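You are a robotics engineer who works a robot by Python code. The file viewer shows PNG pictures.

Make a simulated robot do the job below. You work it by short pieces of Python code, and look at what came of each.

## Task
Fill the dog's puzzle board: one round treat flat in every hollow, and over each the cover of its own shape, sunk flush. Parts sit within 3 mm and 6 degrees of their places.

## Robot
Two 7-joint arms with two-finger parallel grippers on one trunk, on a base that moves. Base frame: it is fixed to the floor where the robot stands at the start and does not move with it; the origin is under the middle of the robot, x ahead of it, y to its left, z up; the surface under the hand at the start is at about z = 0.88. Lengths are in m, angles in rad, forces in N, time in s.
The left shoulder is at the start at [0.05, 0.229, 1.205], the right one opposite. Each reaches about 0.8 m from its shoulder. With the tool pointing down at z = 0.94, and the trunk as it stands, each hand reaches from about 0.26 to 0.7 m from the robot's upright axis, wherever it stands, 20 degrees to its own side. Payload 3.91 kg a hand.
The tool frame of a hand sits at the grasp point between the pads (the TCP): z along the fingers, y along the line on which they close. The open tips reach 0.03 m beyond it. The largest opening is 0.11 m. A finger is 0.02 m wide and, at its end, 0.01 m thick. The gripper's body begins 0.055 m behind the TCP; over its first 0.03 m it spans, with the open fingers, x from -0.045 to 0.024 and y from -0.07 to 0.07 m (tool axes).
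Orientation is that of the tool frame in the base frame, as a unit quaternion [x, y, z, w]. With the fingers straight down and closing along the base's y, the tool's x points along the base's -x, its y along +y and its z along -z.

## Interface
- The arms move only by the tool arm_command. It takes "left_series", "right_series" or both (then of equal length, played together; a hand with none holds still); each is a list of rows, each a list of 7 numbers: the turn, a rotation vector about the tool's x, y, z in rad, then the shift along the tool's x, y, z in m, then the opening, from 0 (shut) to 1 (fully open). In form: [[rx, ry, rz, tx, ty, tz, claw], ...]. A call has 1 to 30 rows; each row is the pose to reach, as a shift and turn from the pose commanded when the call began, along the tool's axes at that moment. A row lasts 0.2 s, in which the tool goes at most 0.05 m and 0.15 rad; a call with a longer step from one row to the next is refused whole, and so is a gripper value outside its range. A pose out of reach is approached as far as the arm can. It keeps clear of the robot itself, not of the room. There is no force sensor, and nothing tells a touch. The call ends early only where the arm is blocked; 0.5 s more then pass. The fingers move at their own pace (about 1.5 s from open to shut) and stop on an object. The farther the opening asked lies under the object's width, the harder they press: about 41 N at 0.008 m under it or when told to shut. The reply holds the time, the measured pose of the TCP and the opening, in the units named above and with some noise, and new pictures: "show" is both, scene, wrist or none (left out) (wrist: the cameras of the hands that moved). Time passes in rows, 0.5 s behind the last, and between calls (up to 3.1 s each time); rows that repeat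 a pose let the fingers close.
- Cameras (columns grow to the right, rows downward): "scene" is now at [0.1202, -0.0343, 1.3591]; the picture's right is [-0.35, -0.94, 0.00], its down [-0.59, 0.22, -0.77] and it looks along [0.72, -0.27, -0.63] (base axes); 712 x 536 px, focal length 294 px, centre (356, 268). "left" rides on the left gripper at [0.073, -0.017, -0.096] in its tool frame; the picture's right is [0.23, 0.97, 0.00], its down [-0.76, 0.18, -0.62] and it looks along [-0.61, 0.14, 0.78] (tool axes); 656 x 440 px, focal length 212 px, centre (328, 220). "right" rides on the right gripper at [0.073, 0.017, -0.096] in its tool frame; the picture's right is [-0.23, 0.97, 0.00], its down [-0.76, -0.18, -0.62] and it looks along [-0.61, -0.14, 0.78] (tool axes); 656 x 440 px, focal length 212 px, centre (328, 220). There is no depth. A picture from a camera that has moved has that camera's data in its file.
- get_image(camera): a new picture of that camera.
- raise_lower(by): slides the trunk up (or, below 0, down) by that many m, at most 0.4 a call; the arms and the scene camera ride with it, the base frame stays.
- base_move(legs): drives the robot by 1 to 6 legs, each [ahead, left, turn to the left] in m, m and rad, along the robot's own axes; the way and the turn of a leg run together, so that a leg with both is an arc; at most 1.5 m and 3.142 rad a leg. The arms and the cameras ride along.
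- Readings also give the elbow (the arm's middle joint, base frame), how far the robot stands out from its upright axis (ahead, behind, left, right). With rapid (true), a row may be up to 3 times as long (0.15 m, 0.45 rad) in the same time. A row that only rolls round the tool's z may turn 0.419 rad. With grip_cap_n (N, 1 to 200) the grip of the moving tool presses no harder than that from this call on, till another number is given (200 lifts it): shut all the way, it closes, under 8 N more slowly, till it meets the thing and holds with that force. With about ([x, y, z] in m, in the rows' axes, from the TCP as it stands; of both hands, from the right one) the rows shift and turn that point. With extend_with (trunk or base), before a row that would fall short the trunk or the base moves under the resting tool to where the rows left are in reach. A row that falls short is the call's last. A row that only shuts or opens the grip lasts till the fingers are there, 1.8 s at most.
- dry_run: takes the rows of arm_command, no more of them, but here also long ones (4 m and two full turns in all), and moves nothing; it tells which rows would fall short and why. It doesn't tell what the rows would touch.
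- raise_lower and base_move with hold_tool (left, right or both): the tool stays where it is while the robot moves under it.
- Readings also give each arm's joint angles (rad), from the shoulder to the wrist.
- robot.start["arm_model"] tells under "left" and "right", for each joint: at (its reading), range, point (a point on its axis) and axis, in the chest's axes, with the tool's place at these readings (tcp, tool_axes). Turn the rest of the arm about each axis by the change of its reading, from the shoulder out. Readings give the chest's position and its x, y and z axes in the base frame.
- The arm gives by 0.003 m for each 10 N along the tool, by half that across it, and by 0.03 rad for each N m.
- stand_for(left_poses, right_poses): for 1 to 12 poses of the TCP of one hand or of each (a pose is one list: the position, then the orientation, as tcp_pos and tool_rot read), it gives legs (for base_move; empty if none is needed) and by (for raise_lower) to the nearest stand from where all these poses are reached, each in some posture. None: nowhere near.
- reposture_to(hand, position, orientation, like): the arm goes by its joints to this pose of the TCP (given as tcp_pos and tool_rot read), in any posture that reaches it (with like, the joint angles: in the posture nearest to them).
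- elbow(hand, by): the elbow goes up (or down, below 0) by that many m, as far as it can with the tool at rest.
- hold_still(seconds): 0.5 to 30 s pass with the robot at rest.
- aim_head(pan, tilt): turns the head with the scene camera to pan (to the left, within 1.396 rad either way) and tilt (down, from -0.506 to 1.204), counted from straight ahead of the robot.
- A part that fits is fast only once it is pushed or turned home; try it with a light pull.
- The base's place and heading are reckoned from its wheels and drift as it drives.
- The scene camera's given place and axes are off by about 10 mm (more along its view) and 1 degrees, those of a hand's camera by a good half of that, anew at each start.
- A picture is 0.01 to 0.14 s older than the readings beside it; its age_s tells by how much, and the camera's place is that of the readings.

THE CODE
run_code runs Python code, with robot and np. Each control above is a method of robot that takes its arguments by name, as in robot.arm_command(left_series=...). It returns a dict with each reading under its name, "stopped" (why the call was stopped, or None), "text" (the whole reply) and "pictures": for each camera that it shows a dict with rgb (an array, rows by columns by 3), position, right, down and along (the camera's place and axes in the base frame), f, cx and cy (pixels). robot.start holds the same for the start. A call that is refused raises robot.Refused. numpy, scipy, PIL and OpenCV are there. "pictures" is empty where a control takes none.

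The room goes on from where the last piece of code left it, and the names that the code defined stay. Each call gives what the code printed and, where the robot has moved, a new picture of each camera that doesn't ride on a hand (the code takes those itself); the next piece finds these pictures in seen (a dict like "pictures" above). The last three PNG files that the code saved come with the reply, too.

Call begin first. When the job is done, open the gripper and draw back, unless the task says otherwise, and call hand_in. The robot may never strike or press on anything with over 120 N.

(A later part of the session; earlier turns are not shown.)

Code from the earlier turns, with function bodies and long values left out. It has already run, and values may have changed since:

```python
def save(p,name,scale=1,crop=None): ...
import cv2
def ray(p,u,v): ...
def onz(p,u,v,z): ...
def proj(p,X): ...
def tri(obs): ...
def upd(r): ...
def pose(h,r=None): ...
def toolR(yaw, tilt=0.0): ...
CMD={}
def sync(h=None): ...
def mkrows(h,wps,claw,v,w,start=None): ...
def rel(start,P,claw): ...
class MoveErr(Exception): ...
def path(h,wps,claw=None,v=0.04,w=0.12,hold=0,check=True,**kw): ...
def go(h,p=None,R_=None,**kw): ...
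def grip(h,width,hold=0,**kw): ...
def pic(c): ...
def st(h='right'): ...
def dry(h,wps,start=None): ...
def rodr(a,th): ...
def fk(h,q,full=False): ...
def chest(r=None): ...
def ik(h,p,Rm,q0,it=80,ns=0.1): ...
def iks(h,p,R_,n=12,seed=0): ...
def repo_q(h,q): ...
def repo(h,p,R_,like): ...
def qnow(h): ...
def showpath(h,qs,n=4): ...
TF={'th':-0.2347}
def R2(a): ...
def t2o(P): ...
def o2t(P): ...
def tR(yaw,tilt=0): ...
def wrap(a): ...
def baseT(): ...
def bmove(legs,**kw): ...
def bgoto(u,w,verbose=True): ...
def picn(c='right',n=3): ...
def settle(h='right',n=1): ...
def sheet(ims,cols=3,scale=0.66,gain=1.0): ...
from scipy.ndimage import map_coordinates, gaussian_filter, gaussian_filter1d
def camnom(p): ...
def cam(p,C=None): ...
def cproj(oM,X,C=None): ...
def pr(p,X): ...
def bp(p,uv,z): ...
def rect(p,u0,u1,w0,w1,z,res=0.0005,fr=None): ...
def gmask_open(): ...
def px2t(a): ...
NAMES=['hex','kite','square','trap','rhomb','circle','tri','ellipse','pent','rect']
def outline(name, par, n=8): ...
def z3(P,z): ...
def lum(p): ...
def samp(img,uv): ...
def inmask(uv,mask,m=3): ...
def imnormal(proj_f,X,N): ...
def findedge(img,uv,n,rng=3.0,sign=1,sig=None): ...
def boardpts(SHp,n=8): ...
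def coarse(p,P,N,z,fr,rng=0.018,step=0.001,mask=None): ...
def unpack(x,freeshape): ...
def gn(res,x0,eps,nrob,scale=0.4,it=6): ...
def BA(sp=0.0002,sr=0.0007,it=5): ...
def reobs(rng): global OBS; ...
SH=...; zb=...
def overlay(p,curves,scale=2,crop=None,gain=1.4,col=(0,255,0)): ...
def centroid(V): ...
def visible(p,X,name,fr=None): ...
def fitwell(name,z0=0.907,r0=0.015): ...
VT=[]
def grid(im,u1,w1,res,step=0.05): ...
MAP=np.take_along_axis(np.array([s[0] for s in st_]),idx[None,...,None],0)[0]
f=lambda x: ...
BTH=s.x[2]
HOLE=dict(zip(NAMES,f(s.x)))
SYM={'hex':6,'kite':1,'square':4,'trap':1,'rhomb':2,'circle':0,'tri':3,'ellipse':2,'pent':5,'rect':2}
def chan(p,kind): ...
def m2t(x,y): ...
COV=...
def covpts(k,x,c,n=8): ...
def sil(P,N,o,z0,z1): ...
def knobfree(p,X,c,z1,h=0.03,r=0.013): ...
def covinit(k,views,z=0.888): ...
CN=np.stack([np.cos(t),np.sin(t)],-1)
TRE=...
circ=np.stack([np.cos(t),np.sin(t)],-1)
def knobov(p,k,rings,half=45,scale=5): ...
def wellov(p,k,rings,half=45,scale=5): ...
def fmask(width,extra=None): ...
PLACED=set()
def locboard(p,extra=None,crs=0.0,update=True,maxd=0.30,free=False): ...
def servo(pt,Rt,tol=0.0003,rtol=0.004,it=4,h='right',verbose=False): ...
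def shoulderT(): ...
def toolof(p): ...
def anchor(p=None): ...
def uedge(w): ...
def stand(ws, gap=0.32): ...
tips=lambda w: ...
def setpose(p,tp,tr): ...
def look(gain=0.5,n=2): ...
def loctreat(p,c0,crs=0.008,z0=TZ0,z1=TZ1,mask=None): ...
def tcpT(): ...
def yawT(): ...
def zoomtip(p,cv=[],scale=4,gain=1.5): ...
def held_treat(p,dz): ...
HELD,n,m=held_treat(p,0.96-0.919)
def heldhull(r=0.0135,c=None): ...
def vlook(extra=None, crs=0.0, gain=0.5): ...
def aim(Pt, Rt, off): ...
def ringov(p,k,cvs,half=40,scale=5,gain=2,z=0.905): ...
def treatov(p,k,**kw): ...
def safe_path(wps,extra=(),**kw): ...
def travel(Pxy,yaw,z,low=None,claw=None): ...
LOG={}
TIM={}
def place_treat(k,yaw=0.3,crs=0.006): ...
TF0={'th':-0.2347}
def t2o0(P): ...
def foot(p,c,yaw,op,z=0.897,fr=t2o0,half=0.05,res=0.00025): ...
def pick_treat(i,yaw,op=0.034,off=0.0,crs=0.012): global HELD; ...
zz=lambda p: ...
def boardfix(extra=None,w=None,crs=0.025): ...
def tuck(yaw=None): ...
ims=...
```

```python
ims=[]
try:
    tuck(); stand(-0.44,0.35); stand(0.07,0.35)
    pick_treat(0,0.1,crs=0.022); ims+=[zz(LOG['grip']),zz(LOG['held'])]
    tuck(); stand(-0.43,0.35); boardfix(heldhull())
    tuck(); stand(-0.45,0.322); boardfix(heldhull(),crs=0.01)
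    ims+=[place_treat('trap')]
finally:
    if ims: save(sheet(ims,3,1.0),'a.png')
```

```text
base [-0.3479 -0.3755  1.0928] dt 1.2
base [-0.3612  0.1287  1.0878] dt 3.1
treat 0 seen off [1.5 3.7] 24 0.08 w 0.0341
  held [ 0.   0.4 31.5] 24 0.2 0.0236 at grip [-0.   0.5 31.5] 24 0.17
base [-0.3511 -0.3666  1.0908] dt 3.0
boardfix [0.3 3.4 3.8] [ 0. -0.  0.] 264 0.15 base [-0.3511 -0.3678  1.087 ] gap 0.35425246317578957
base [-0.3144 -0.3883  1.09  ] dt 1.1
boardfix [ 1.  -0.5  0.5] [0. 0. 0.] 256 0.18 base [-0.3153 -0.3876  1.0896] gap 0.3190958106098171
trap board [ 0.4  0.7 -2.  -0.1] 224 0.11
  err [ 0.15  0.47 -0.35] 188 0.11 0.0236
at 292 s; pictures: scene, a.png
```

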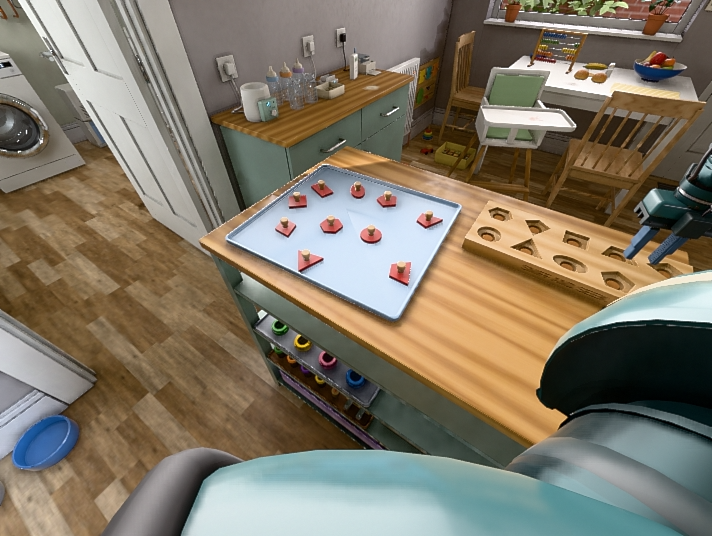

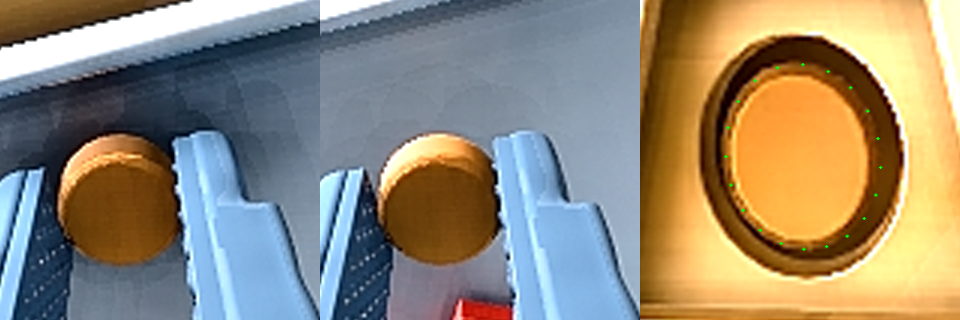

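```python
CHK=[]
for w in(-0.55,-0.42,-0.30):
    travel([0.37,w],0.25,1.02,claw=1.0); safe_path([(t2o([0.38,w,1.01]),tR(0.25,0.35))],hold=2)
    p,x,n,m=vlook(None,0.004,0.8); p['TF']=dict(TF); p['rect']=rect(p,0.32,0.52,-0.65,-0.18,0.903,0.0004); p['o']=o2t(cam(p)[0]); CHK.append(p)
    for k in NAMES:
        if abs(HOLE[k][1]-w)>0.1: continue
        c=HOLE[k].copy(); oM=cam(p); mask=fmask(p['width'])
        for rng in(3,2):
            X=z3(c+CN*0.0108,0.9025); uv,nn=imnormal(lambda X:cproj(oM,t2o(X)),X,CN); e,g,ok=findedge(lum(p),uv,nn,rng,-1); ok&=inmask(uv,mask)&(g>3)
            if ok.sum()<10: break
            x,r,J=gn(lambda x:((cproj(oM,t2o(X[ok]+np.r_[x[:2],0]+z3(CN[ok],0)*x[2]))-e[ok])*nn[ok]).sum(1),[0,0,0],1e-6,None,it=3); c=c+x[:2]
        else: print(w,k,'off',((c-HOLE[k])*1e3).round(1),'r',round(10.8+x[2]*1e3,1),ok.sum(),np.median(np.abs(r)).round(2))
    safe_path([(t2o([0.37,w,1.02]),tR(0.25))])
U,W=np.meshgrid(np.arange(0.52,0.32,-0.0004),np.arange(-0.18,-0.65,-0.0004),indexing='ij')
idx=np.where(W>-0.372,2,np.where(W>-0.455,1,0)); save(np.clip(np.take_along_axis(np.array([p['rect'] for p in CHK]),idx[None,...,None],0)[0],0,255),'a.png')
```

```text
-0.55 trap off [0.5 1.2] r 11.0 24 0.06
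-0.55 rhomb off [ 1.4 -0.4] r 10.9 24 0.05
-0.55 pent off [-0.3  1.3] r 11.1 24 0.08
-0.55 rect off [-0.2 -0.3] r 11.1 24 0.1
-0.42 kite off [0.6 1.2] r 11.1 24 0.07
-0.42 square off [-0.5 -0. ] r 11.1 24 0.22
-0.42 trap off [0.4 0.2] r 10.9 22 0.09
-0.42 tri off [-0.  -0.1] r 11.1 17 0.05
-0.42 ellipse off [-0.5  0.4] r 11.1 24 0.09
-0.42 pent off [-0.3  0.2] r 11.0 13 0.04
-0.3 hex off [0.3 0.5] r 11.1 23 0.15
-0.3 kite off [0.6 0.2] r 11.0 23 0.06
-0.3 circle off [-0.3  0.4] r 11.2 24 0.08
-0.3 tri off [-0. -1.] r 11.0 24 0.09
at 302 s; pictures: scene, a.png
```

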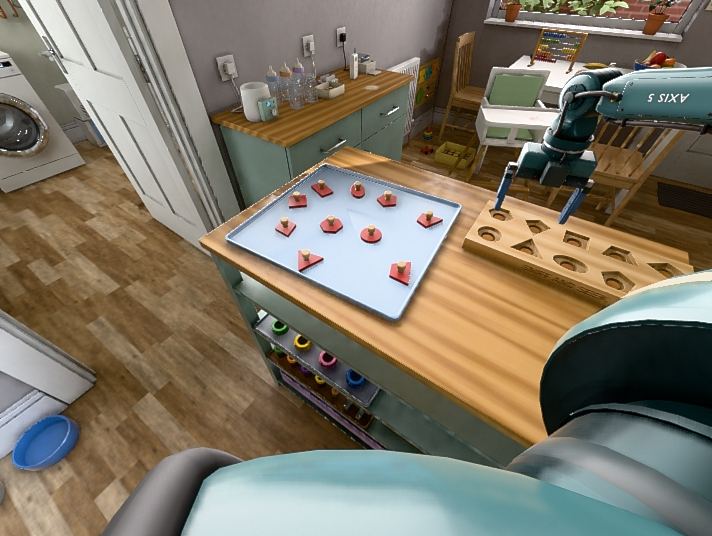

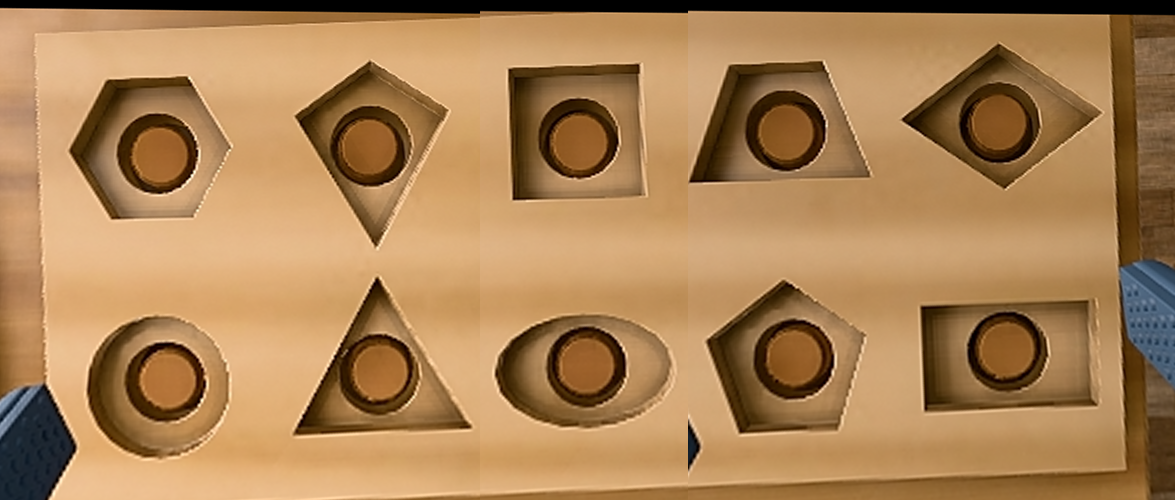

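```python
CZ0,CZ1,CC=0.8862,0.8937,0.0009; CH=CZ1-CZ0; GZ=0.931
KOFF={k:np.zeros(2) for k in NAMES}; KOFF['trap']=np.array([-0.0013,0])
def knobxy(k,x): return x[:2]+R2(x[2])@KOFF[k]
def fitcover(p,k,Xf,x0,pri,mask,rngs=(3,2),crs=0.0):
    # Xf(local points (n,3), x) -> odometry points; local z: 0 bottom, CH top
    oM=cam(p); im=chan(p,'rg'); P,N=covpts(k,np.zeros(3),CC,12); x=np.array(x0,float)
    def geo(x):
        A=Xf(z3(P,CH/2),x); Nw=Xf(z3(P+N,CH/2),x)-A; fr=((oM[0]-A)*Nw).sum(1)>0; Lc=np.c_[P,np.where(fr,0,CH)]
        X=Xf(Lc,x); Nw=Nw[:,:2]/np.linalg.norm(Nw[:,:2],axis=1,keepdims=True)
        K=np.array([np.r_[KOFF[k]+0.0108*c,CH+z] for c in circ for z in(0.002,0.024)]); m=mask.copy()
        cv2.fillConvexPoly(m,cv2.convexHull(cproj(oM,Xf(K,x)).astype(np.float32)).round().astype(np.int32),0)
        return Lc,X,Nw,m
    if crs:
        Lc,X,Nw,m=geo(x); D=np.array([(a,b) for a in np.arange(-crs,crs+1e-6,0.001) for b in np.arange(-crs,crs+1e-6,0.001)]); Dw=z3(D@R2(TF['th']).T,0)[:,None]
        A=cproj(oM,X+Dw+z3(Nw,0)*0.002); B=cproj(oM,X+Dw-z3(Nw,0)*0.002); x[:2]+=D[((samp(im,B)-samp(im,A))*inmask(A,mask)).sum(1).argmax()]
    xs=x.copy()
    for rng in rngs:
        Lc,X,Nw,m=geo(x); uv,n=imnormal(lambda X:cproj(oM,X),X,Nw); e,g,ok=findedge(im,uv,n,rng,-1); ok&=inmask(uv,m)&(g>6)
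        if ok.sum()<12: raise MoveErr('cover not seen')
        x,r,J=gn(lambda x:np.r_[((cproj(oM,Xf(Lc[ok],x))-e[ok])*n[ok]).sum(1),(x-xs)/pri],x,1e-6,int(ok.sum()),it=3)
    p['dbg']=[cproj(oM,Xf(Lc,x))[ok],(cproj(oM,Xf(Lc,x))[~ok],(0,0,255))]
    return x,int(ok.sum()),round(float(np.median(np.abs(r[:-len(x)]))),2)
def Xtab(Lc,x):  # x: u,w,yaw,z of bottom,slope u,slope w
    Q=Lc[:,:2]@R2(x[2]).T; return t2o(np.c_[Q+x[:2],Lc[:,2]+x[3]+Q@x[4:6]])
def loccover(p,k,x0,z0=CZ0,crs=0.0,sz=1e-5,st_=1e-5):
    x0=np.r_[x0[:3],z0,0,0]
    return fitcover(p,k,Xtab,x0,np.array([1,1,1 if SYM[k] else 1e-5,sz,st_,st_]),fmask(p['width']),(4,3,2) if crs else (3,2),crs)
def inhand(p,k,h0,sz=1e-5,st_=1e-5):
    # h: place of the cover in a frame that hangs under the TCP (x = tool x, z up)
    tp,tr=p['tcp']; F=tr.as_matrix()@np.diag([1,-1,-1.])
    def Xf(Lc,x):
        Q=Lc[:,:2]@R2(x[2]).T; return tp+np.c_[Q+x[:2],Lc[:,2]+x[3]+Q@x[4:6]]@F.T
    return fitcover(p,k,Xf,h0,np.array([1,1,1 if SYM[k] else 1e-5,sz,st_,st_]),fmask(p['width']))
def fmt(x): return f'xy({x[0]*1e3:.2f},{x[1]*1e3:.2f}) yaw {np.degrees(x[2]):.2f} z {x[3]*1e3:.2f} tilt({np.degrees(x[4]):.1f},{np.degrees(x[5]):.1f})'
def covzoom(p,scale=3,extra=[]): return overlay(p,p.get('dbg',[])+extra,scale,(265,75,415,215),1.0)
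def pick_cover(k,place_yaw=0.3,crs=0.012,dpref=None):
    global HC
    per=2*np.pi/SYM[k] if SYM[k] else None
    d=0 if per is None else (BTH-COV[k][2]+per/2+0.15)%per-per/2-0.15
    yaw=place_yaw-d
    travel(knobxy(k,COV[k]),yaw,0.975,GZ,claw=0.034/0.11)
    p=look(0.8); x,n,m=loccover(p,k,COV[k],crs=crs); LOG['pre']=p; print(k,'pick yaw',round(yaw,2),'seen off',((x[:3]-COV[k])*1e3).round(1),n,m)
    if m>0.5: raise MoveErr('cover fit')
    go('right',t2o(np.r_[knobxy(k,x),0.955]),tR(yaw),hold=1); p=look(0.4); x,n,m=loccover(p,k,x); LOG['pre']=p
    if m>0.5: raise MoveErr('cover fit')
    go('right',t2o(np.r_[knobxy(k,x),0.941]),tR(yaw),v=0.008,hold=1); p=look(0.3); x,n,m=loccover(p,k,x)
    go('right',t2o(np.r_[knobxy(k,x),GZ]),tR(yaw),v=0.006,hold=1); p=look(0.3); x,n,m=loccover(p,k,x); LOG['low']=p
    print('  low: knob-tcp',((knobxy(k,x)-tcpT()[:2])*1e3).round(2),n,m,'dev',(p['dev']*1e3).round(1))
    w=grip('right',0.0,hold=1,grip_cap_n=15); p=look(0.0); LOG['grip']=p
    if not 0.015<w<0.020: raise MoveErr(f'grip width {w}')
    h0=np.r_[R2(-yawT())@(x[:2]-tcpT()[:2]),x[2]-yawT(),CZ0-tcpT()[2],0,0]
    h,n,m=inhand(p,k,h0); print('  grip',w,fmt(h),n,m)
    go('right',CMD['right'][0]+[0,0,0.01],v=0.005); go('right',CMD['right'][0]+[0,0,0.04],v=0.02,hold=1); p=look(0.0); LOG['held']=p
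    h6,n,m=inhand(p,k,h,0.003,0.05); print('  free fit',fmt(h6),n,m)
    HC,n,m=inhand(p,k,h); print('  held',p['width'],fmt(HC),n,m)
tuck(0.3); stand(-0.30,0.325); boardfix()
pick_cover('circle')
save(sheet([covzoom(LOG[n]) for n in('low','grip','held')],3,1.0),'a.png')
```

```text
base [-0.3303 -0.2436  1.085 ] dt 1.6
boardfix [-1.9  1.   2.4] [-0.  0. -0.] 229 0.13 base [-0.326  -0.2381  1.0887] gap 0.32433678371157865
circle pick yaw 0.3 seen off [ 1.3  0.6 -0. ] 60 0.18
  low: knob-tcp [-0.6  -0.05] 24 0.13 dev [-0.5 -1.5  0.1]
  grip 0.018 xy(-0.69,-0.19) yaw -17.19 z -44.84 tilt(-0.0,-0.0) 24 0.1
  free fit xy(-0.88,-0.17) yaw -17.19 z -45.53 tilt(-0.4,-0.5) 25 0.09
  held 0.018 xy(-0.67,-0.21) yaw -17.19 z -44.84 tilt(-0.0,-0.0) 25 0.1
at 316 s; pictures: scene, a.png
```

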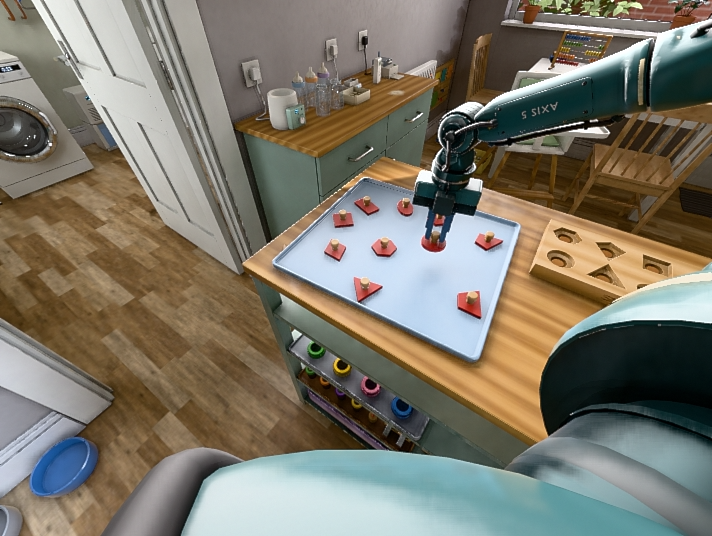

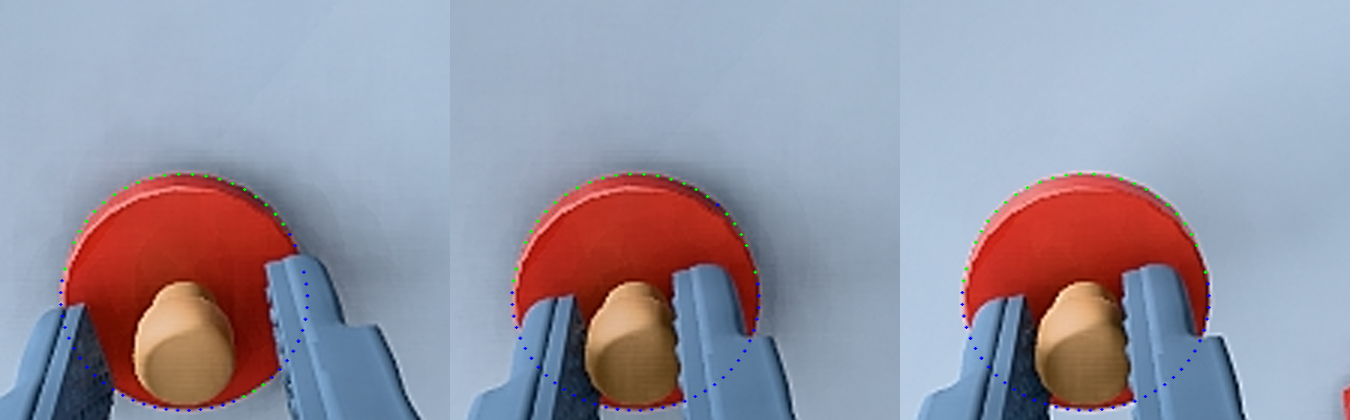

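```python
def withlum(p):
    q=dict(p); q['rg']=-lum(p); return q
k='circle'; p=LOG['held']
print(fmt(inhand(withlum(p),k,HC)[0]),'|',fmt(inhand(withlum(p),k,HC,0.003)[0]))
q=withlum(p); HC,n,m=inhand(q,k,HC); a=overlay(q,q['dbg'],7,(275,120,385,220),1.0)
def covhull(k):
    P,N=covpts(k,HC[:3],-0.001,3); return np.array([[a,-b,-(HC[3]+z)] for a,b in P for z in(0,CH)]+[[a*.012,b*.012,0.01] for a,b in circ])
def cov_target(k,z,yaw0):
    if SYM[k]:
        per=2*np.pi/SYM[k]; yaw=yaw0+(BTH-HC[2]-yaw0+per/2)%per-per/2
    else: yaw=yaw0
    Rt=tR(yaw); return aim(np.r_[HOLE[k],z],Rt,np.array([HC[0],-HC[1],-HC[3]])),Rt,yaw
def cov_err(k,z):
    tp,tr=CMD['right']; e=o2t(tp+tr.apply([HC[0],-HC[1],-HC[3]]))-np.r_[HOLE[k],z]
    per=2*np.pi/max(SYM[k],1); return e,((yawT()+HC[2]-BTH+per/2)%per-per/2 if SYM[k] else 0)
def align_cover(k,yaw0=0.3,crs=0.006):
    P,Rt,yaw=cov_target(k,0.955,yaw0)
    travel(HOLE[k],yaw,1.0,0.953)
    p,x,n,m=vlook(covhull(k),crs,0.8); print(k,'place yaw',round(yaw,2),'board',(x[:4]*1e3).round(1),n,m)
    for z in (0.930,0.918,0.918,0.918,0.918):
        P,Rt,yaw=cov_target(k,z,yaw0); go('right',P,Rt,v=0.012,hold=1)
        p,x,n,m=vlook(covhull(k),0,0.3); e,ea=cov_err(k,z)
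        if z<0.92 and np.abs(e[:2]).max()<0.0003 and abs(ea)<0.005: break
    h,n2,m2=inhand(p,k,HC); LOG['al']=p
    print('  err',(e*1e3).round(2),round(np.degrees(ea),2),n,m,'in hand now',fmt(h),n2,m2)
    return e,ea
align_cover('circle'); p=LOG['al']
b=overlay(p,p['dbg']+[(pr(p,t2o(z3(outline(k,SH[k],12)[0],zb))),(0,255,255))],7,(275,120,385,220),1.0)
save(np.hstack([a,b]),'a.png')
```

```text
xy(-0.69,-0.33) yaw -17.19 z -44.84 tilt(-0.0,-0.0) | xy(-0.74,-0.32) yaw -17.19 z -45.03 tilt(-0.0,-0.0)
circle place yaw 0.3 board [ 1.7 -0.5 -1.6 -0.2] 169 0.16
  err [ 0.23  0.01 -0.39] 0.0 136 0.15 in hand now xy(-0.63,-0.19) yaw -17.19 z -44.84 tilt(-0.0,-0.0) 24 0.13
at 321 s; pictures: scene, a.png
```

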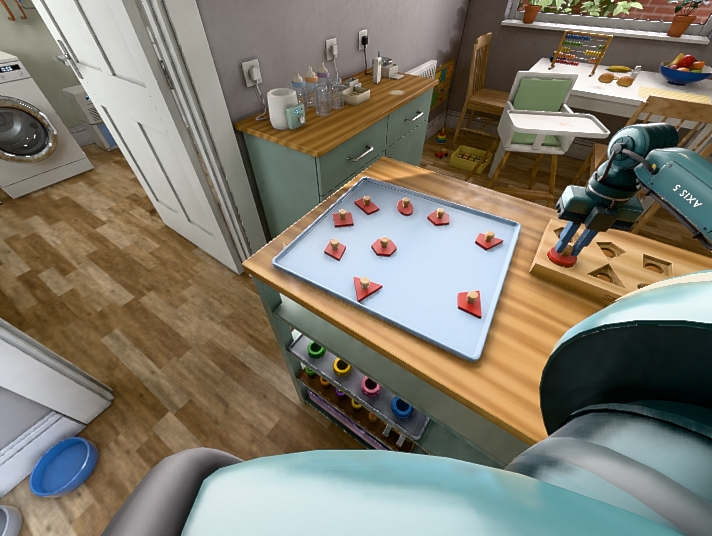

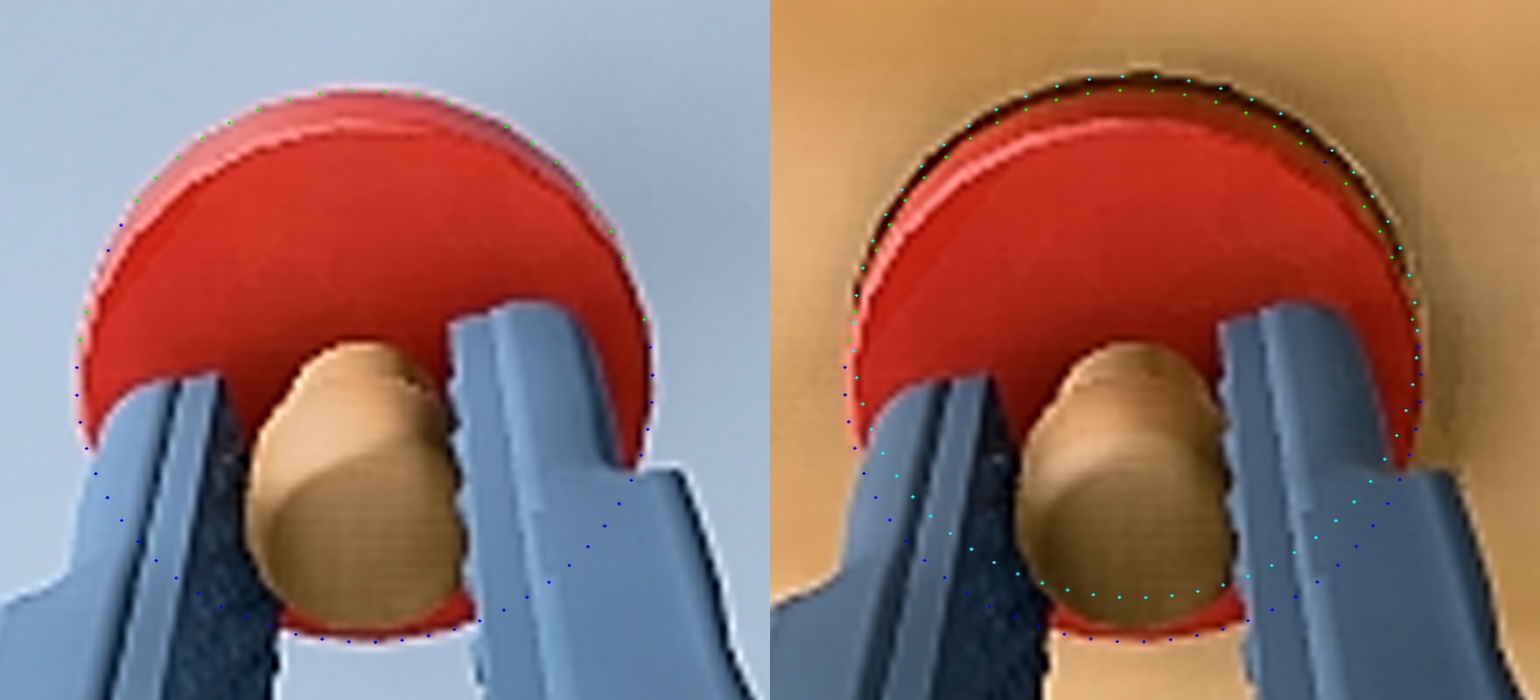

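```python
ZSEAT=0.9083
def insert_cover(k,yaw0=0.3):
    for z in(0.9125,ZSEAT):
        P,Rt,yaw=cov_target(k,z,yaw0); cp,cr=CMD['right']
        go('right',P if z<0.91 else np.r_[cp[:2],P[2]],cr,v=0.002,hold=1)
        p=look(0.0); x,n,m=locboard(p,covhull(k),update=False); h,n2,m2=inhand(p,k,HC); LOG['in']=p
        print('  z',z,'held up: reading',round(p['dev'][2]*1e3,2),'vision',round(-x[3]*1e3,2),'xy',(x[:2]*1e3).round(2),'in-hand shift',((h-HC)[:2]*1e3).round(2),round(np.degrees(h[2]-HC[2]),2))
        if (p['dev'][2]-x[3])/2>0.0013 or np.abs((h-HC)[:2]).max()>0.0007:
            go('right',CMD['right'][0]+[0,0,0.918-z],v=0.003,hold=1); raise MoveErr('cover held up')
def release_cover(k):
    grip('right',0.032,hold=1); p=look(0.0); LOG['open']=p; yaw=yawT()
    go('right',CMD['right'][0]+[0,0,0.012],v=0.006); go('right',CMD['right'][0]+[0,0,0.02],v=0.02)
    PLACED.add(k)
    go('right',t2o(np.r_[HOLE[k]-0.05*np.array([np.cos(yaw),np.sin(yaw)]),0.99]),v=0.025,hold=1)
    p,x,n,m=vlook(None,0,0.5); LOG['done']=p
    TIM['c'+k]=ringov(p,k,[],half=65,scale=3,gain=1.0,z=zb); return TIM['c'+k]
insert_cover('circle'); im=release_cover('circle')
save(np.hstack([covzoom(LOG['in'])[:390],covzoom(LOG['open'])[:390],im]),'a.png')
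```

```text
z 0.9125 held up: reading -1.02 vision 0.18 xy [-0.   -0.08] in-hand shift [-0.43  0.62] -0.0
  z 0.9083 held up: reading -0.39 vision 0.13 xy [-0.34 -0.2 ] in-hand shift [-1.66  0.92] -0.0
Traceback (most recent call last):
  File "code45", line 18, in <module>
    insert_cover('circle'); im=release_cover('circle')
    ~~~~~~~~~~~~^^^^^^^^^^
  File "code45", line 10, in insert_cover
    go('right',CMD['right'][0]+[0,0,0.918-z],v=0.003,hold=1); raise MoveErr('cover held up')
                                                              ^^^^^^^^^^^^^^^^^^^^^^^^^^^^^^
MoveErr: cover held up
at 324 s; pictures: scene
```

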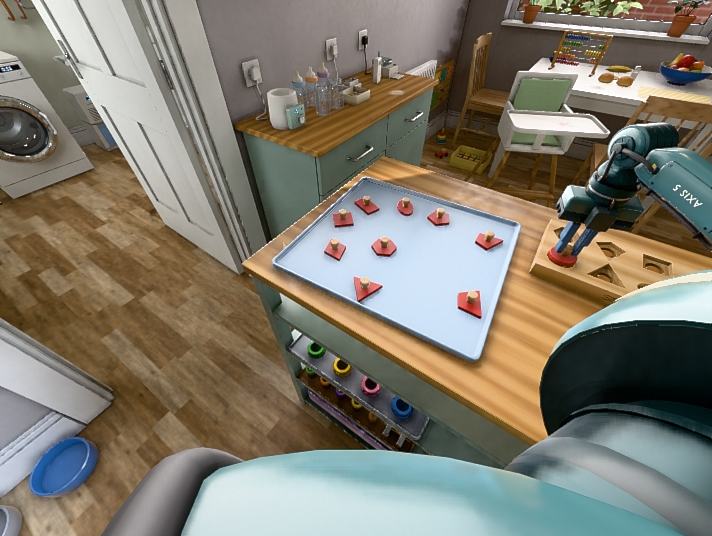

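```python
p=look(0.3); h,n,m=inhand(p,'circle',HC); print(fmt(h),fmt(HC))
save(np.hstack([overlay(q,[],5,(275,120,385,220),1.0) for q in (LOG['al'],LOG['in'],p)]),'a.png',0.9)
def knobshift(a,b):
    # shift of the knob in the picture between two pictures (px)
    A=chan(a,'rg')[163:190,316:334].astype(np.float32); out=[]
    for dy in np.arange(-3,3.01,0.25):
        for dx in np.arange(-1,1.01,0.5):
            Y,X=np.mgrid[163:190,316:334]; B=map_coordinates(chan(b,'rg'),[Y+dy,X+dx],order=1)
            out.append((np.corrcoef(A.ravel(),B.ravel())[0,1],dx,dy))
    return max(out)
print(knobshift(LOG['al'],LOG['in']),knobshift(LOG['al'],p),knobshift(LOG['held'],p))
```

```text
xy(-0.61,-0.23) yaw -17.19 z -44.84 tilt(-0.0,-0.0) xy(-0.69,-0.33) yaw -17.19 z -44.84 tilt(-0.0,-0.0)
(np.float64(0.9994027311005705), np.float64(0.0), np.float64(0.0)) (np.float64(0.9996134680719055), np.float64(0.0), np.float64(0.0)) (np.float64(0.9831464362812797), np.float64(0.5), np.float64(-0.25))
at 324 s; pictures: a.png
```

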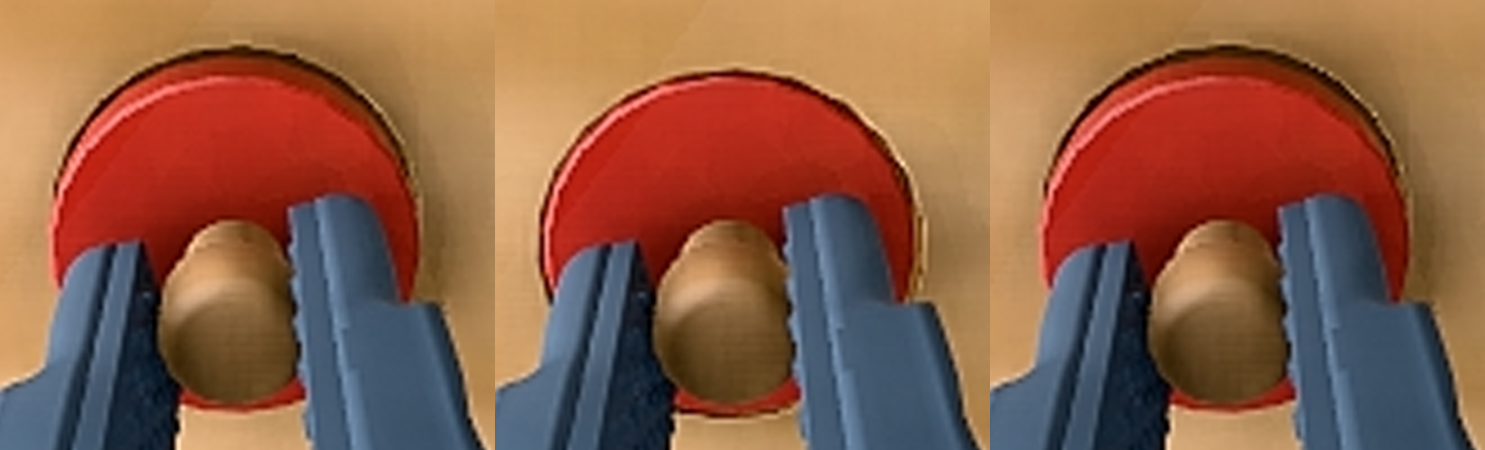

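```python
def insert_cover(k,yaw0=0.3):
    for z in(0.9125,ZSEAT):
        P,Rt,yaw=cov_target(k,z,yaw0); cp,cr=CMD['right']
        go('right',np.r_[cp[:2],P[2]],cr,v=0.002,hold=1)
        p=look(0.0); x,n,m=locboard(p,covhull(k),update=False); ks=knobshift(LOG['al'],p); LOG['in']=p
        print('  z',z,'held up: reading',round(p['dev'][2]*1e3,2),'vision',round(-x[3]*1e3,2),'xy',(x[:2]*1e3).round(2),'knob shift',np.round(ks,2))
        if (p['dev'][2]-x[3])/2>0.0013 or max(abs(ks[1]),abs(ks[2]))>0.7:
            go('right',CMD['right'][0]+[0,0,0.918-z],v=0.003,hold=1); raise MoveErr('cover held up')
def fine(k,yaw0=0.3):
    for i in range(4):
        p,x,n,m=vlook(covhull(k),0,0.3); e,ea=cov_err(k,0.918); LOG['al']=p
        if np.abs(e[:2]).max()<0.0003 and abs(ea)<0.005: break
        P,Rt,yaw=cov_target(k,0.918,yaw0); go('right',P,Rt,v=0.012,hold=1)
    print('  err',(e*1e3).round(2),round(np.degrees(ea),2))
fine('circle'); insert_cover('circle'); im=release_cover('circle')
save(np.hstack([covzoom(LOG['in'])[:390],covzoom(LOG['open'])[:390],im]),'a.png')
```

```text
err [ 0.14  0.05 -0.11] 0.0
  z 0.9125 held up: reading -0.72 vision -0.31 xy [0.35 0.4 ] knob shift [1. 0. 0.]
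  z 0.9083 held up: reading 0.17 vision 0.42 xy [0.12 0.36] knob shift [1. 0. 0.]
at 329 s; pictures: scene, a.png
```

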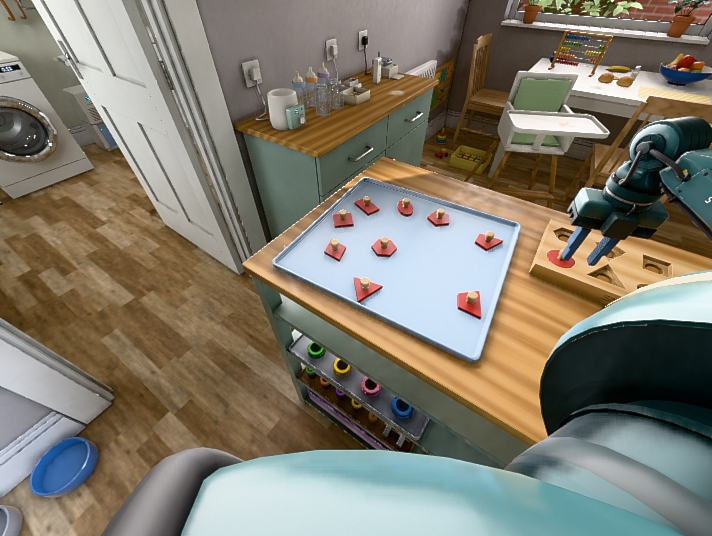

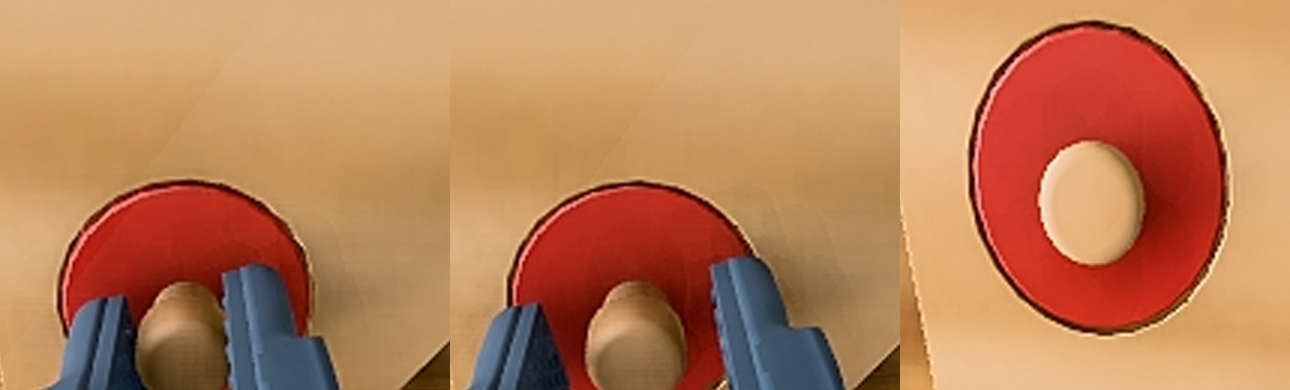

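```python
ZT=1.005
def refine_held(k):
    global HC
    p=LOG['held']; h,n,m=inhand(withlum(p),k,HC); print('  lum fit',fmt(h),n,m)
    if np.abs(h-HC)[:2].max()<0.0005 and abs(h[2]-HC[2])<0.015: HC=(HC+h)/2
def alview(k,scale=4):
    p=LOG['al']; return overlay(p,[],scale,(265,100,395,220),1.0)
pick_cover('hex'); refine_held('hex'); align_cover('hex')
save(np.hstack([overlay(LOG['held'],LOG['held']['dbg'],4,(265,100,395,220),1.0),alview('hex')]),'a.png')
```

```text
hex pick yaw 0.79 seen off [ 1.3 -0.  -2.9] 62 0.12
  low: knob-tcp [ 0.66 -0.84] 34 0.13 dev [-1.8  1.3  0.2]
  grip 0.0177 xy(-0.35,-0.27) yaw -15.53 z -45.01 tilt(-0.0,0.0) 35 0.16
  free fit xy(-0.71,-0.24) yaw -15.44 z -46.23 tilt(-0.7,0.3) 36 0.08
  held 0.0177 xy(-0.38,-0.33) yaw -15.42 z -45.01 tilt(-0.0,0.0) 36 0.23
  lum fit xy(-0.48,-0.07) yaw -15.73 z -45.01 tilt(-0.0,0.0) 35 0.4
hex place yaw 0.31 board [ 0.8  0.5 -1.5 -0.2] 170 0.16
  err [-0.07 -0.3   0.07] -0.0 110 0.11 in hand now xy(-0.40,-0.16) yaw -15.44 z -45.01 tilt(-0.0,0.0) 35 0.21
at 345 s; pictures: scene, a.png
```

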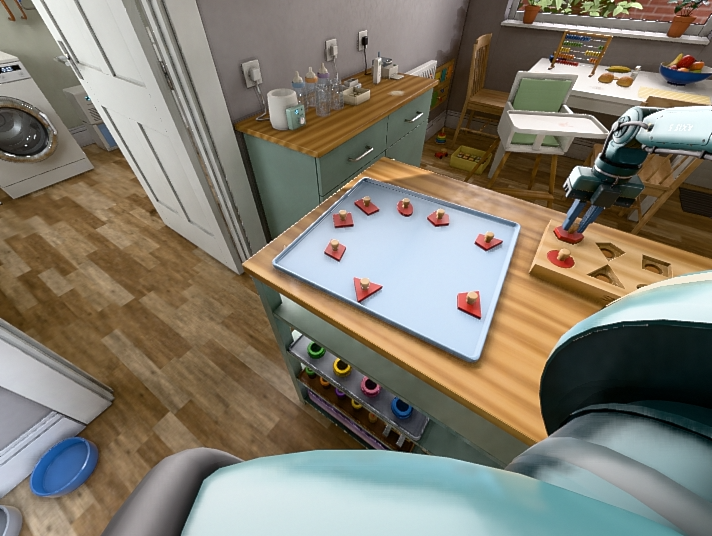

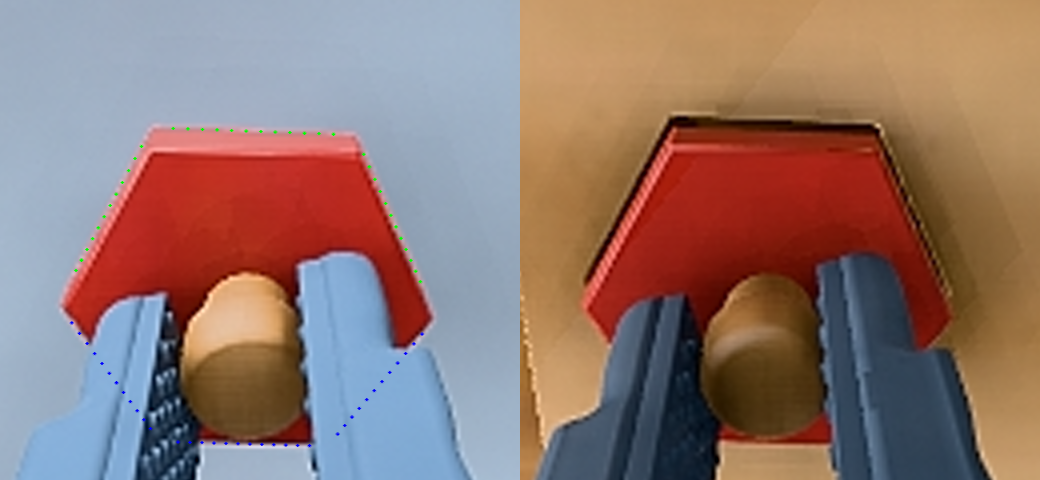

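```python
ims=[]
try:
    insert_cover('hex'); ims.append(cv2.resize(release_cover('hex'),(480,480)))
    pick_cover('kite'); refine_held('kite'); ims.append(overlay(LOG['held'],LOG['held']['dbg'],4,(265,100,395,220),1.0)); align_cover('kite'); ims.append(alview('kite'))
finally:
    save(np.hstack(ims),'a.png')
```

```text
z 0.9125 held up: reading 0.78 vision 0.04 xy [-0.01 -0.05] knob shift [1. 0. 0.]
  z 0.9083 held up: reading 0.62 vision 0.11 xy [0.34 0.27] knob shift [1. 0. 0.]
kite pick yaw 1.65 seen off [  0.6   2.2 -12.6] 24 0.09
  low: knob-tcp [ 0.55 -0.96] 21 0.09 dev [-0.1  1.1  1.4]
  grip 0.0177 xy(-0.87,-1.64) yaw -15.57 z -45.21 tilt(-0.0,0.0) 24 0.12
  free fit xy(-0.89,-1.62) yaw -15.61 z -45.21 tilt(-0.4,0.2) 24 0.06
  held 0.0177 xy(-0.85,-1.64) yaw -15.60 z -45.21 tilt(-0.0,0.0) 24 0.07
  lum fit xy(-0.94,-1.59) yaw -15.64 z -45.21 tilt(-0.0,0.0) 24 0.11
kite place yaw 0.31 board [-0.7  1.3 -2.7 -0.1] 249 0.14
  err [-0.08 -0.19  0.65] 0.12 189 0.14 in hand now xy(-0.81,-1.50) yaw -15.54 z -45.21 tilt(-0.0,0.0) 24 0.09
at 365 s; pictures: scene, a.png
```

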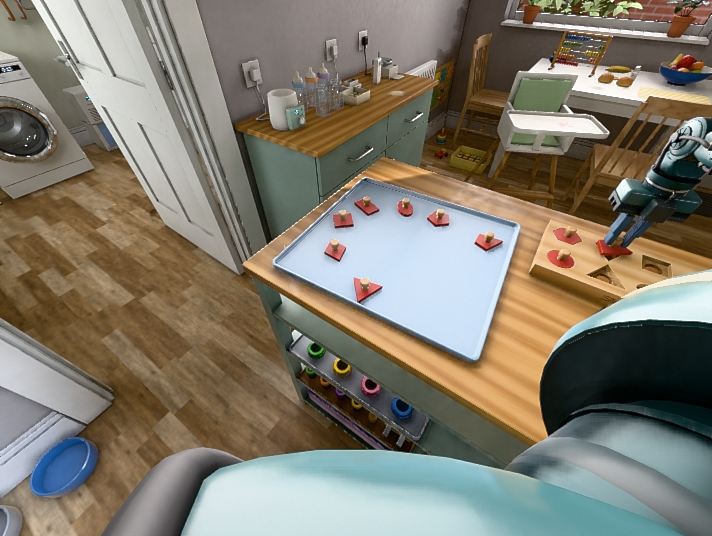

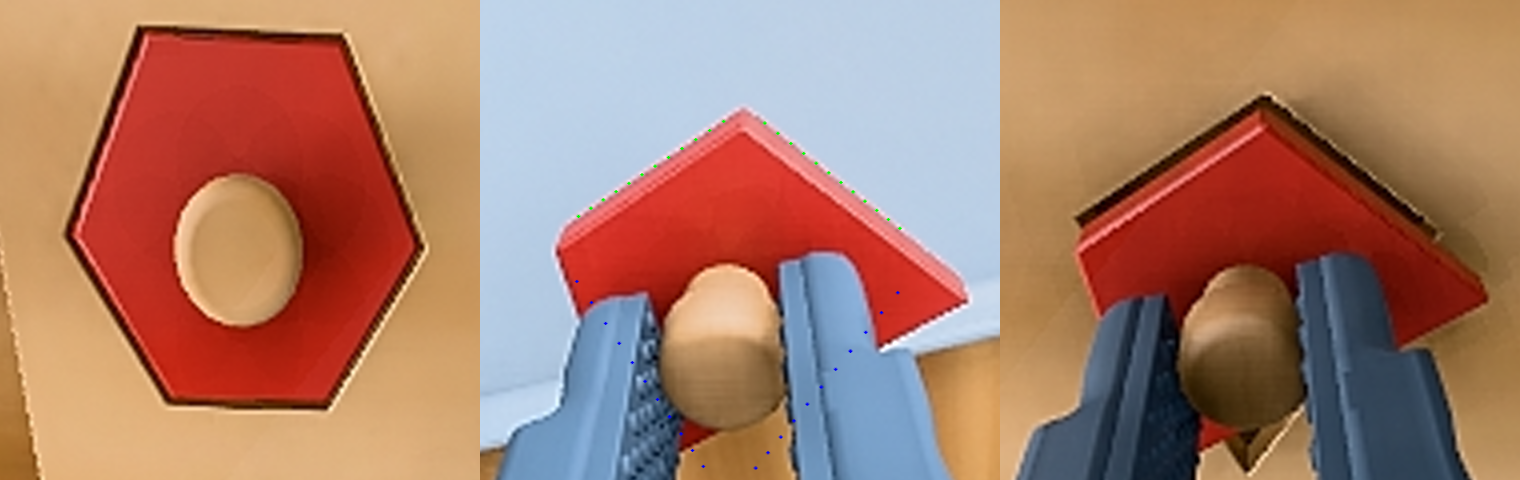

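```python
go('right',CMD['right'][0]+[0,0,0.04],v=0.015)
p=LOG['held']; best=[]
for a in np.radians(np.arange(110,150,5)):
    try:
        h,n,m=inhand(p,'trap',np.r_[HC[:2]*0,a,HC[3],0,0]); best.append((-n,m,h))
    except MoveErr: pass
best.sort(key=lambda t:(t[0],t[1])); HC,n,m=inhand(p,'trap',best[0][2]); print(fmt(HC),n,m)
a=overlay(p,p['dbg'],4,(265,100,395,220),1.0)
# refit the labels in the survey views (old table frame)
TFs=dict(TF); TF.update(TF0)
ck,ct=COV['kite'].copy(),COV['trap'].copy(); COV['kite'],COV['trap']=ct,ck
for k in('kite','trap'):
    COV[k]=covinit(k,[VT[1],VT[2],VT[3],VT[5]]); pp=VT[9] if k=='kite' else VT[5]
    for i in range(2): x,n,m=loccover(pp,k,COV[k],crs=0.003); COV[k]=x[:3]
    print(k,COV[k],n,m)
TF.update(TFs)
im=np.clip(MAP*1.3,0,255).astype(np.uint8).copy()
for k in NAMES:
    P,N=covpts(k,COV[k],CC,8)
    for q in P: cv2.circle(im,(int(round((0.30-q[1])/0.0007)),int(round((0.55-q[0])/0.0007))),1,(0,255,0),-1)
    cv2.putText(im,k,(int((0.30-COV[k][1])/0.0007)-20,int((0.55-COV[k][0])/0.0007)-50),0,0.5,(255,255,0),1)
save(a,'a.png'); save(im[170:760],'b.png')
```

```text
Traceback (most recent call last):
  File "code50", line 8, in <module>
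    best.sort(key=lambda t:(t[0],t[1])); HC,n,m=inhand(p,'trap',best[0][2]); print(fmt(HC),n,m)
                                                                ~~~~^^^
IndexError: list index out of range
at 366 s; pictures: scene
```

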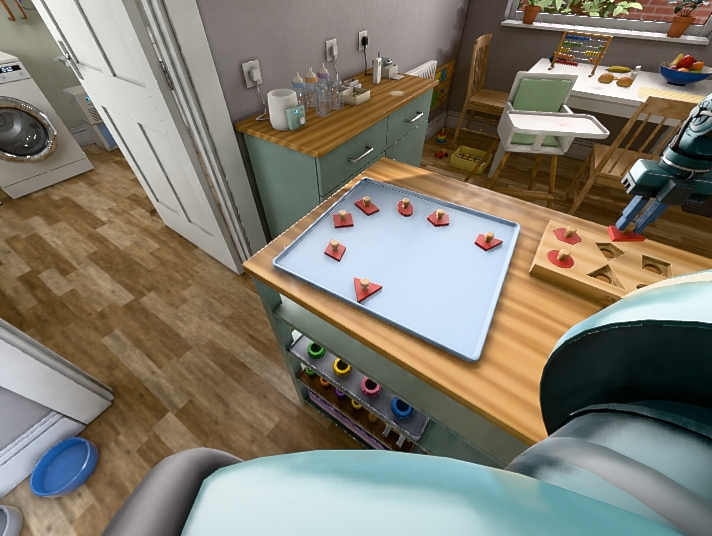

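```python
def inhand_global(p,k,z):
    tp,tr=p['tcp']; F=tr.as_matrix()@np.diag([1,-1,-1.]); oM=cam(p); im=chan(p,'rg'); mask=fmask(p['width']); best=(-1e9,)
    D=np.array([(a,b) for a in np.arange(-.005,.0051,.001) for b in np.arange(-.004,.0041,.001)])
    for a in np.arange(0,2*np.pi/max(SYM[k],1),0.03):
        P,N=covpts(k,np.r_[0,0,a],CC,8)
        A=cproj(oM,tp+z3(P+D[:,None]+N*.003,z+CH/2)@F.T); B=cproj(oM,tp+z3(P+D[:,None]-N*.003,z+CH/2)@F.T)
        s=((samp(im,B)-samp(im,A))*inmask(A,mask)).sum(1)
        if s.max()>best[0]: best=(s.max(),np.r_[D[s.argmax()],a,z,0,0])
    return best[1]
p=LOG['held']; h=inhand_global(p,'trap',HC[3]); print(fmt(h))
for i in range(2): h,n,m=inhand(p,'trap',h); print(fmt(h),n,m)
HC=h; a=overlay(p,p['dbg'],4,(265,100,395,220),1.0)
TFs=dict(TF); TF.update(TF0)
try:
    ck,ct=COV['kite'].copy(),COV['trap'].copy(); COV['kite'],COV['trap']=ct,ck
    for k in('kite','trap'):
        COV[k]=covinit(k,[VT[1],VT[2],VT[3],VT[5]]); pp=VT[9] if k=='kite' else VT[5]
        for i in range(2): x,n,m=loccover(pp,k,COV[k],crs=0.003); COV[k]=x[:3]
        print(k,COV[k],n,m)
finally: TF.update(TFs)
im=np.clip(MAP*1.3,0,255).astype(np.uint8).copy()
for k in NAMES:
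    P,N=covpts(k,COV[k],CC,8)
    for q in P: cv2.circle(im,(int(round((0.30-q[1])/0.0007)),int(round((0.55-q[0])/0.0007))),1,(0,255,0),-1)
    cv2.putText(im,k,(int((0.30-COV[k][1])/0.0007)-20,int((0.55-COV[k][0])/0.0007)-50),0,0.5,(255,255,0),1)
save(a,'a.png'); save(im[170:760],'b.png')
```

```text
xy(1.00,0.00) yaw 17.19 z -45.21 tilt(0.0,0.0)
xy(0.79,-0.51) yaw 18.93 z -45.21 tilt(-0.0,-0.0) 25 0.02
xy(0.79,-0.51) yaw 18.93 z -45.21 tilt(-0.0,-0.0) 25 0.02
kite [ 0.358  -0.0998  2.2342] 48 0.14
trap [ 0.1644 -0.1335  1.9872] 48 0.07
at 366 s; pictures: a.png, b.png
```

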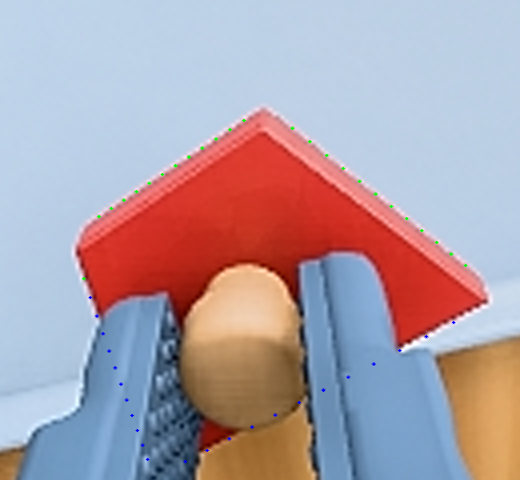

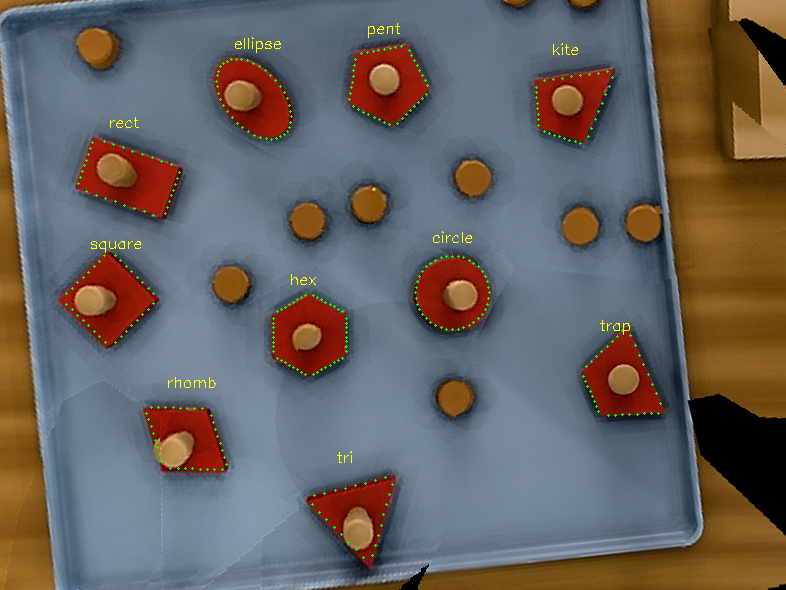

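```python
KOFF['trap']=np.zeros(2); refine_held('trap')
def tuck(yaw=None):
    s=shoulderT(); travel([0.27,s[1]+0.08],yawT() if yaw is None else yaw,1.015)
def boardfix(extra=None,w=None,crs=0.025):
    w=np.clip(shoulderT()[1],-0.5,-0.33) if w is None else w
    travel([0.37,w],0.3,1.015)
    p,x,n,m=vlook(extra,crs,1.0); p,x2,n,m=vlook(extra,0,0.0); print('boardfix',(x[:3]*1e3).round(1),(x2[:3]*1e3).round(1),n,m,'base',baseT(),'gap',uedge(baseT()[1])-baseT()[0])
tuck(); stand(-0.46,0.323); boardfix(covhull('trap'))
align_cover('trap',-0.3)
save(alview('trap'),'a.png')
```

```text
lum fit xy(0.70,-0.45) yaw 18.93 z -45.21 tilt(-0.0,-0.0) 25 0.03
base [-0.3238 -0.3956  1.0806] dt 1.6
boardfix [-0.2  0.6 -2.1] [ 0. -0.  0.] 232 0.18 base [-0.3237 -0.3992  1.0857] gap 0.32792930333120435
trap place yaw -0.29 board [-0.1 -1.   0.8 -0.8] 179 0.11
  err [-0.2  -0.71  0.23] 0.0 167 0.1 in hand now xy(0.71,-0.27) yaw 18.86 z -45.21 tilt(-0.0,-0.0) 25 0.04
at 376 s; pictures: scene, a.png
```

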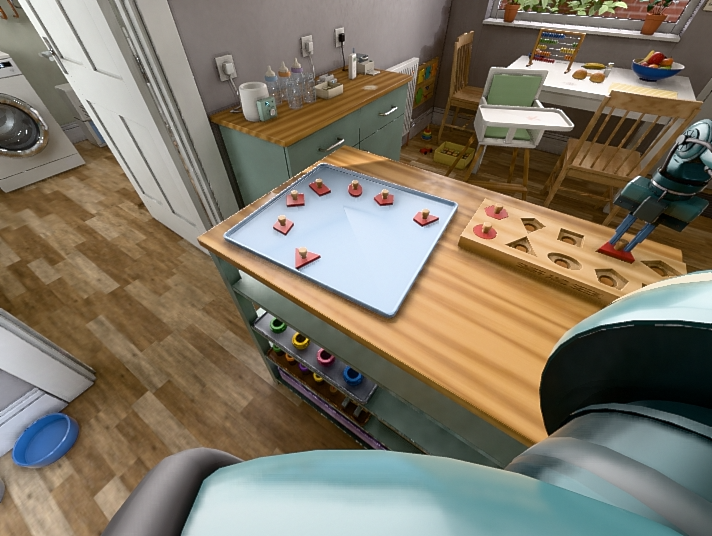

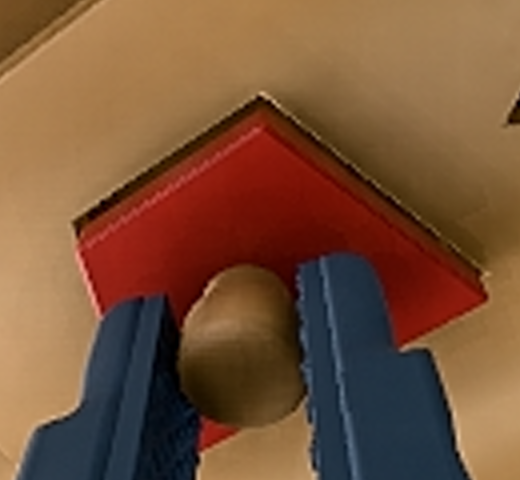

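```python
def fine(k,yaw0=0.3,tol=0.00032,it=7):
    for i in range(it):
        p,x,n,m=vlook(covhull(k),0,0.15); e,ea=cov_err(k,0.918); LOG['al']=p
        print('  fine',(e*1e3).round(2),round(np.degrees(ea),2),n,m)
        if np.abs(e[:2]).max()<tol and abs(ea)<0.006: return
        P,Rt,yaw=cov_target(k,0.918,yaw0); cp,cr=CMD['right']; go('right',cp+0.7*(P-cp),Rt,v=0.012,hold=1)
    raise MoveErr('fine')
fine('trap',-0.3); insert_cover('trap',-0.3); save(release_cover('trap'),'a.png')
```

```text
fine [-0.19 -0.69  0.26] 0.01 166 0.09
  fine [0.56 0.14 0.17] 0.06 167 0.14
  fine [0.28 0.27 0.11] 0.05 168 0.14
  z 0.9125 held up: reading -0.24 vision 0.27 xy [0.75 0.04] knob shift [1. 0. 0.]
  z 0.9083 held up: reading -0.65 vision -0.0 xy [0.65 0.07] knob shift [1. 0. 0.]
at 382 s; pictures: scene, a.png
```

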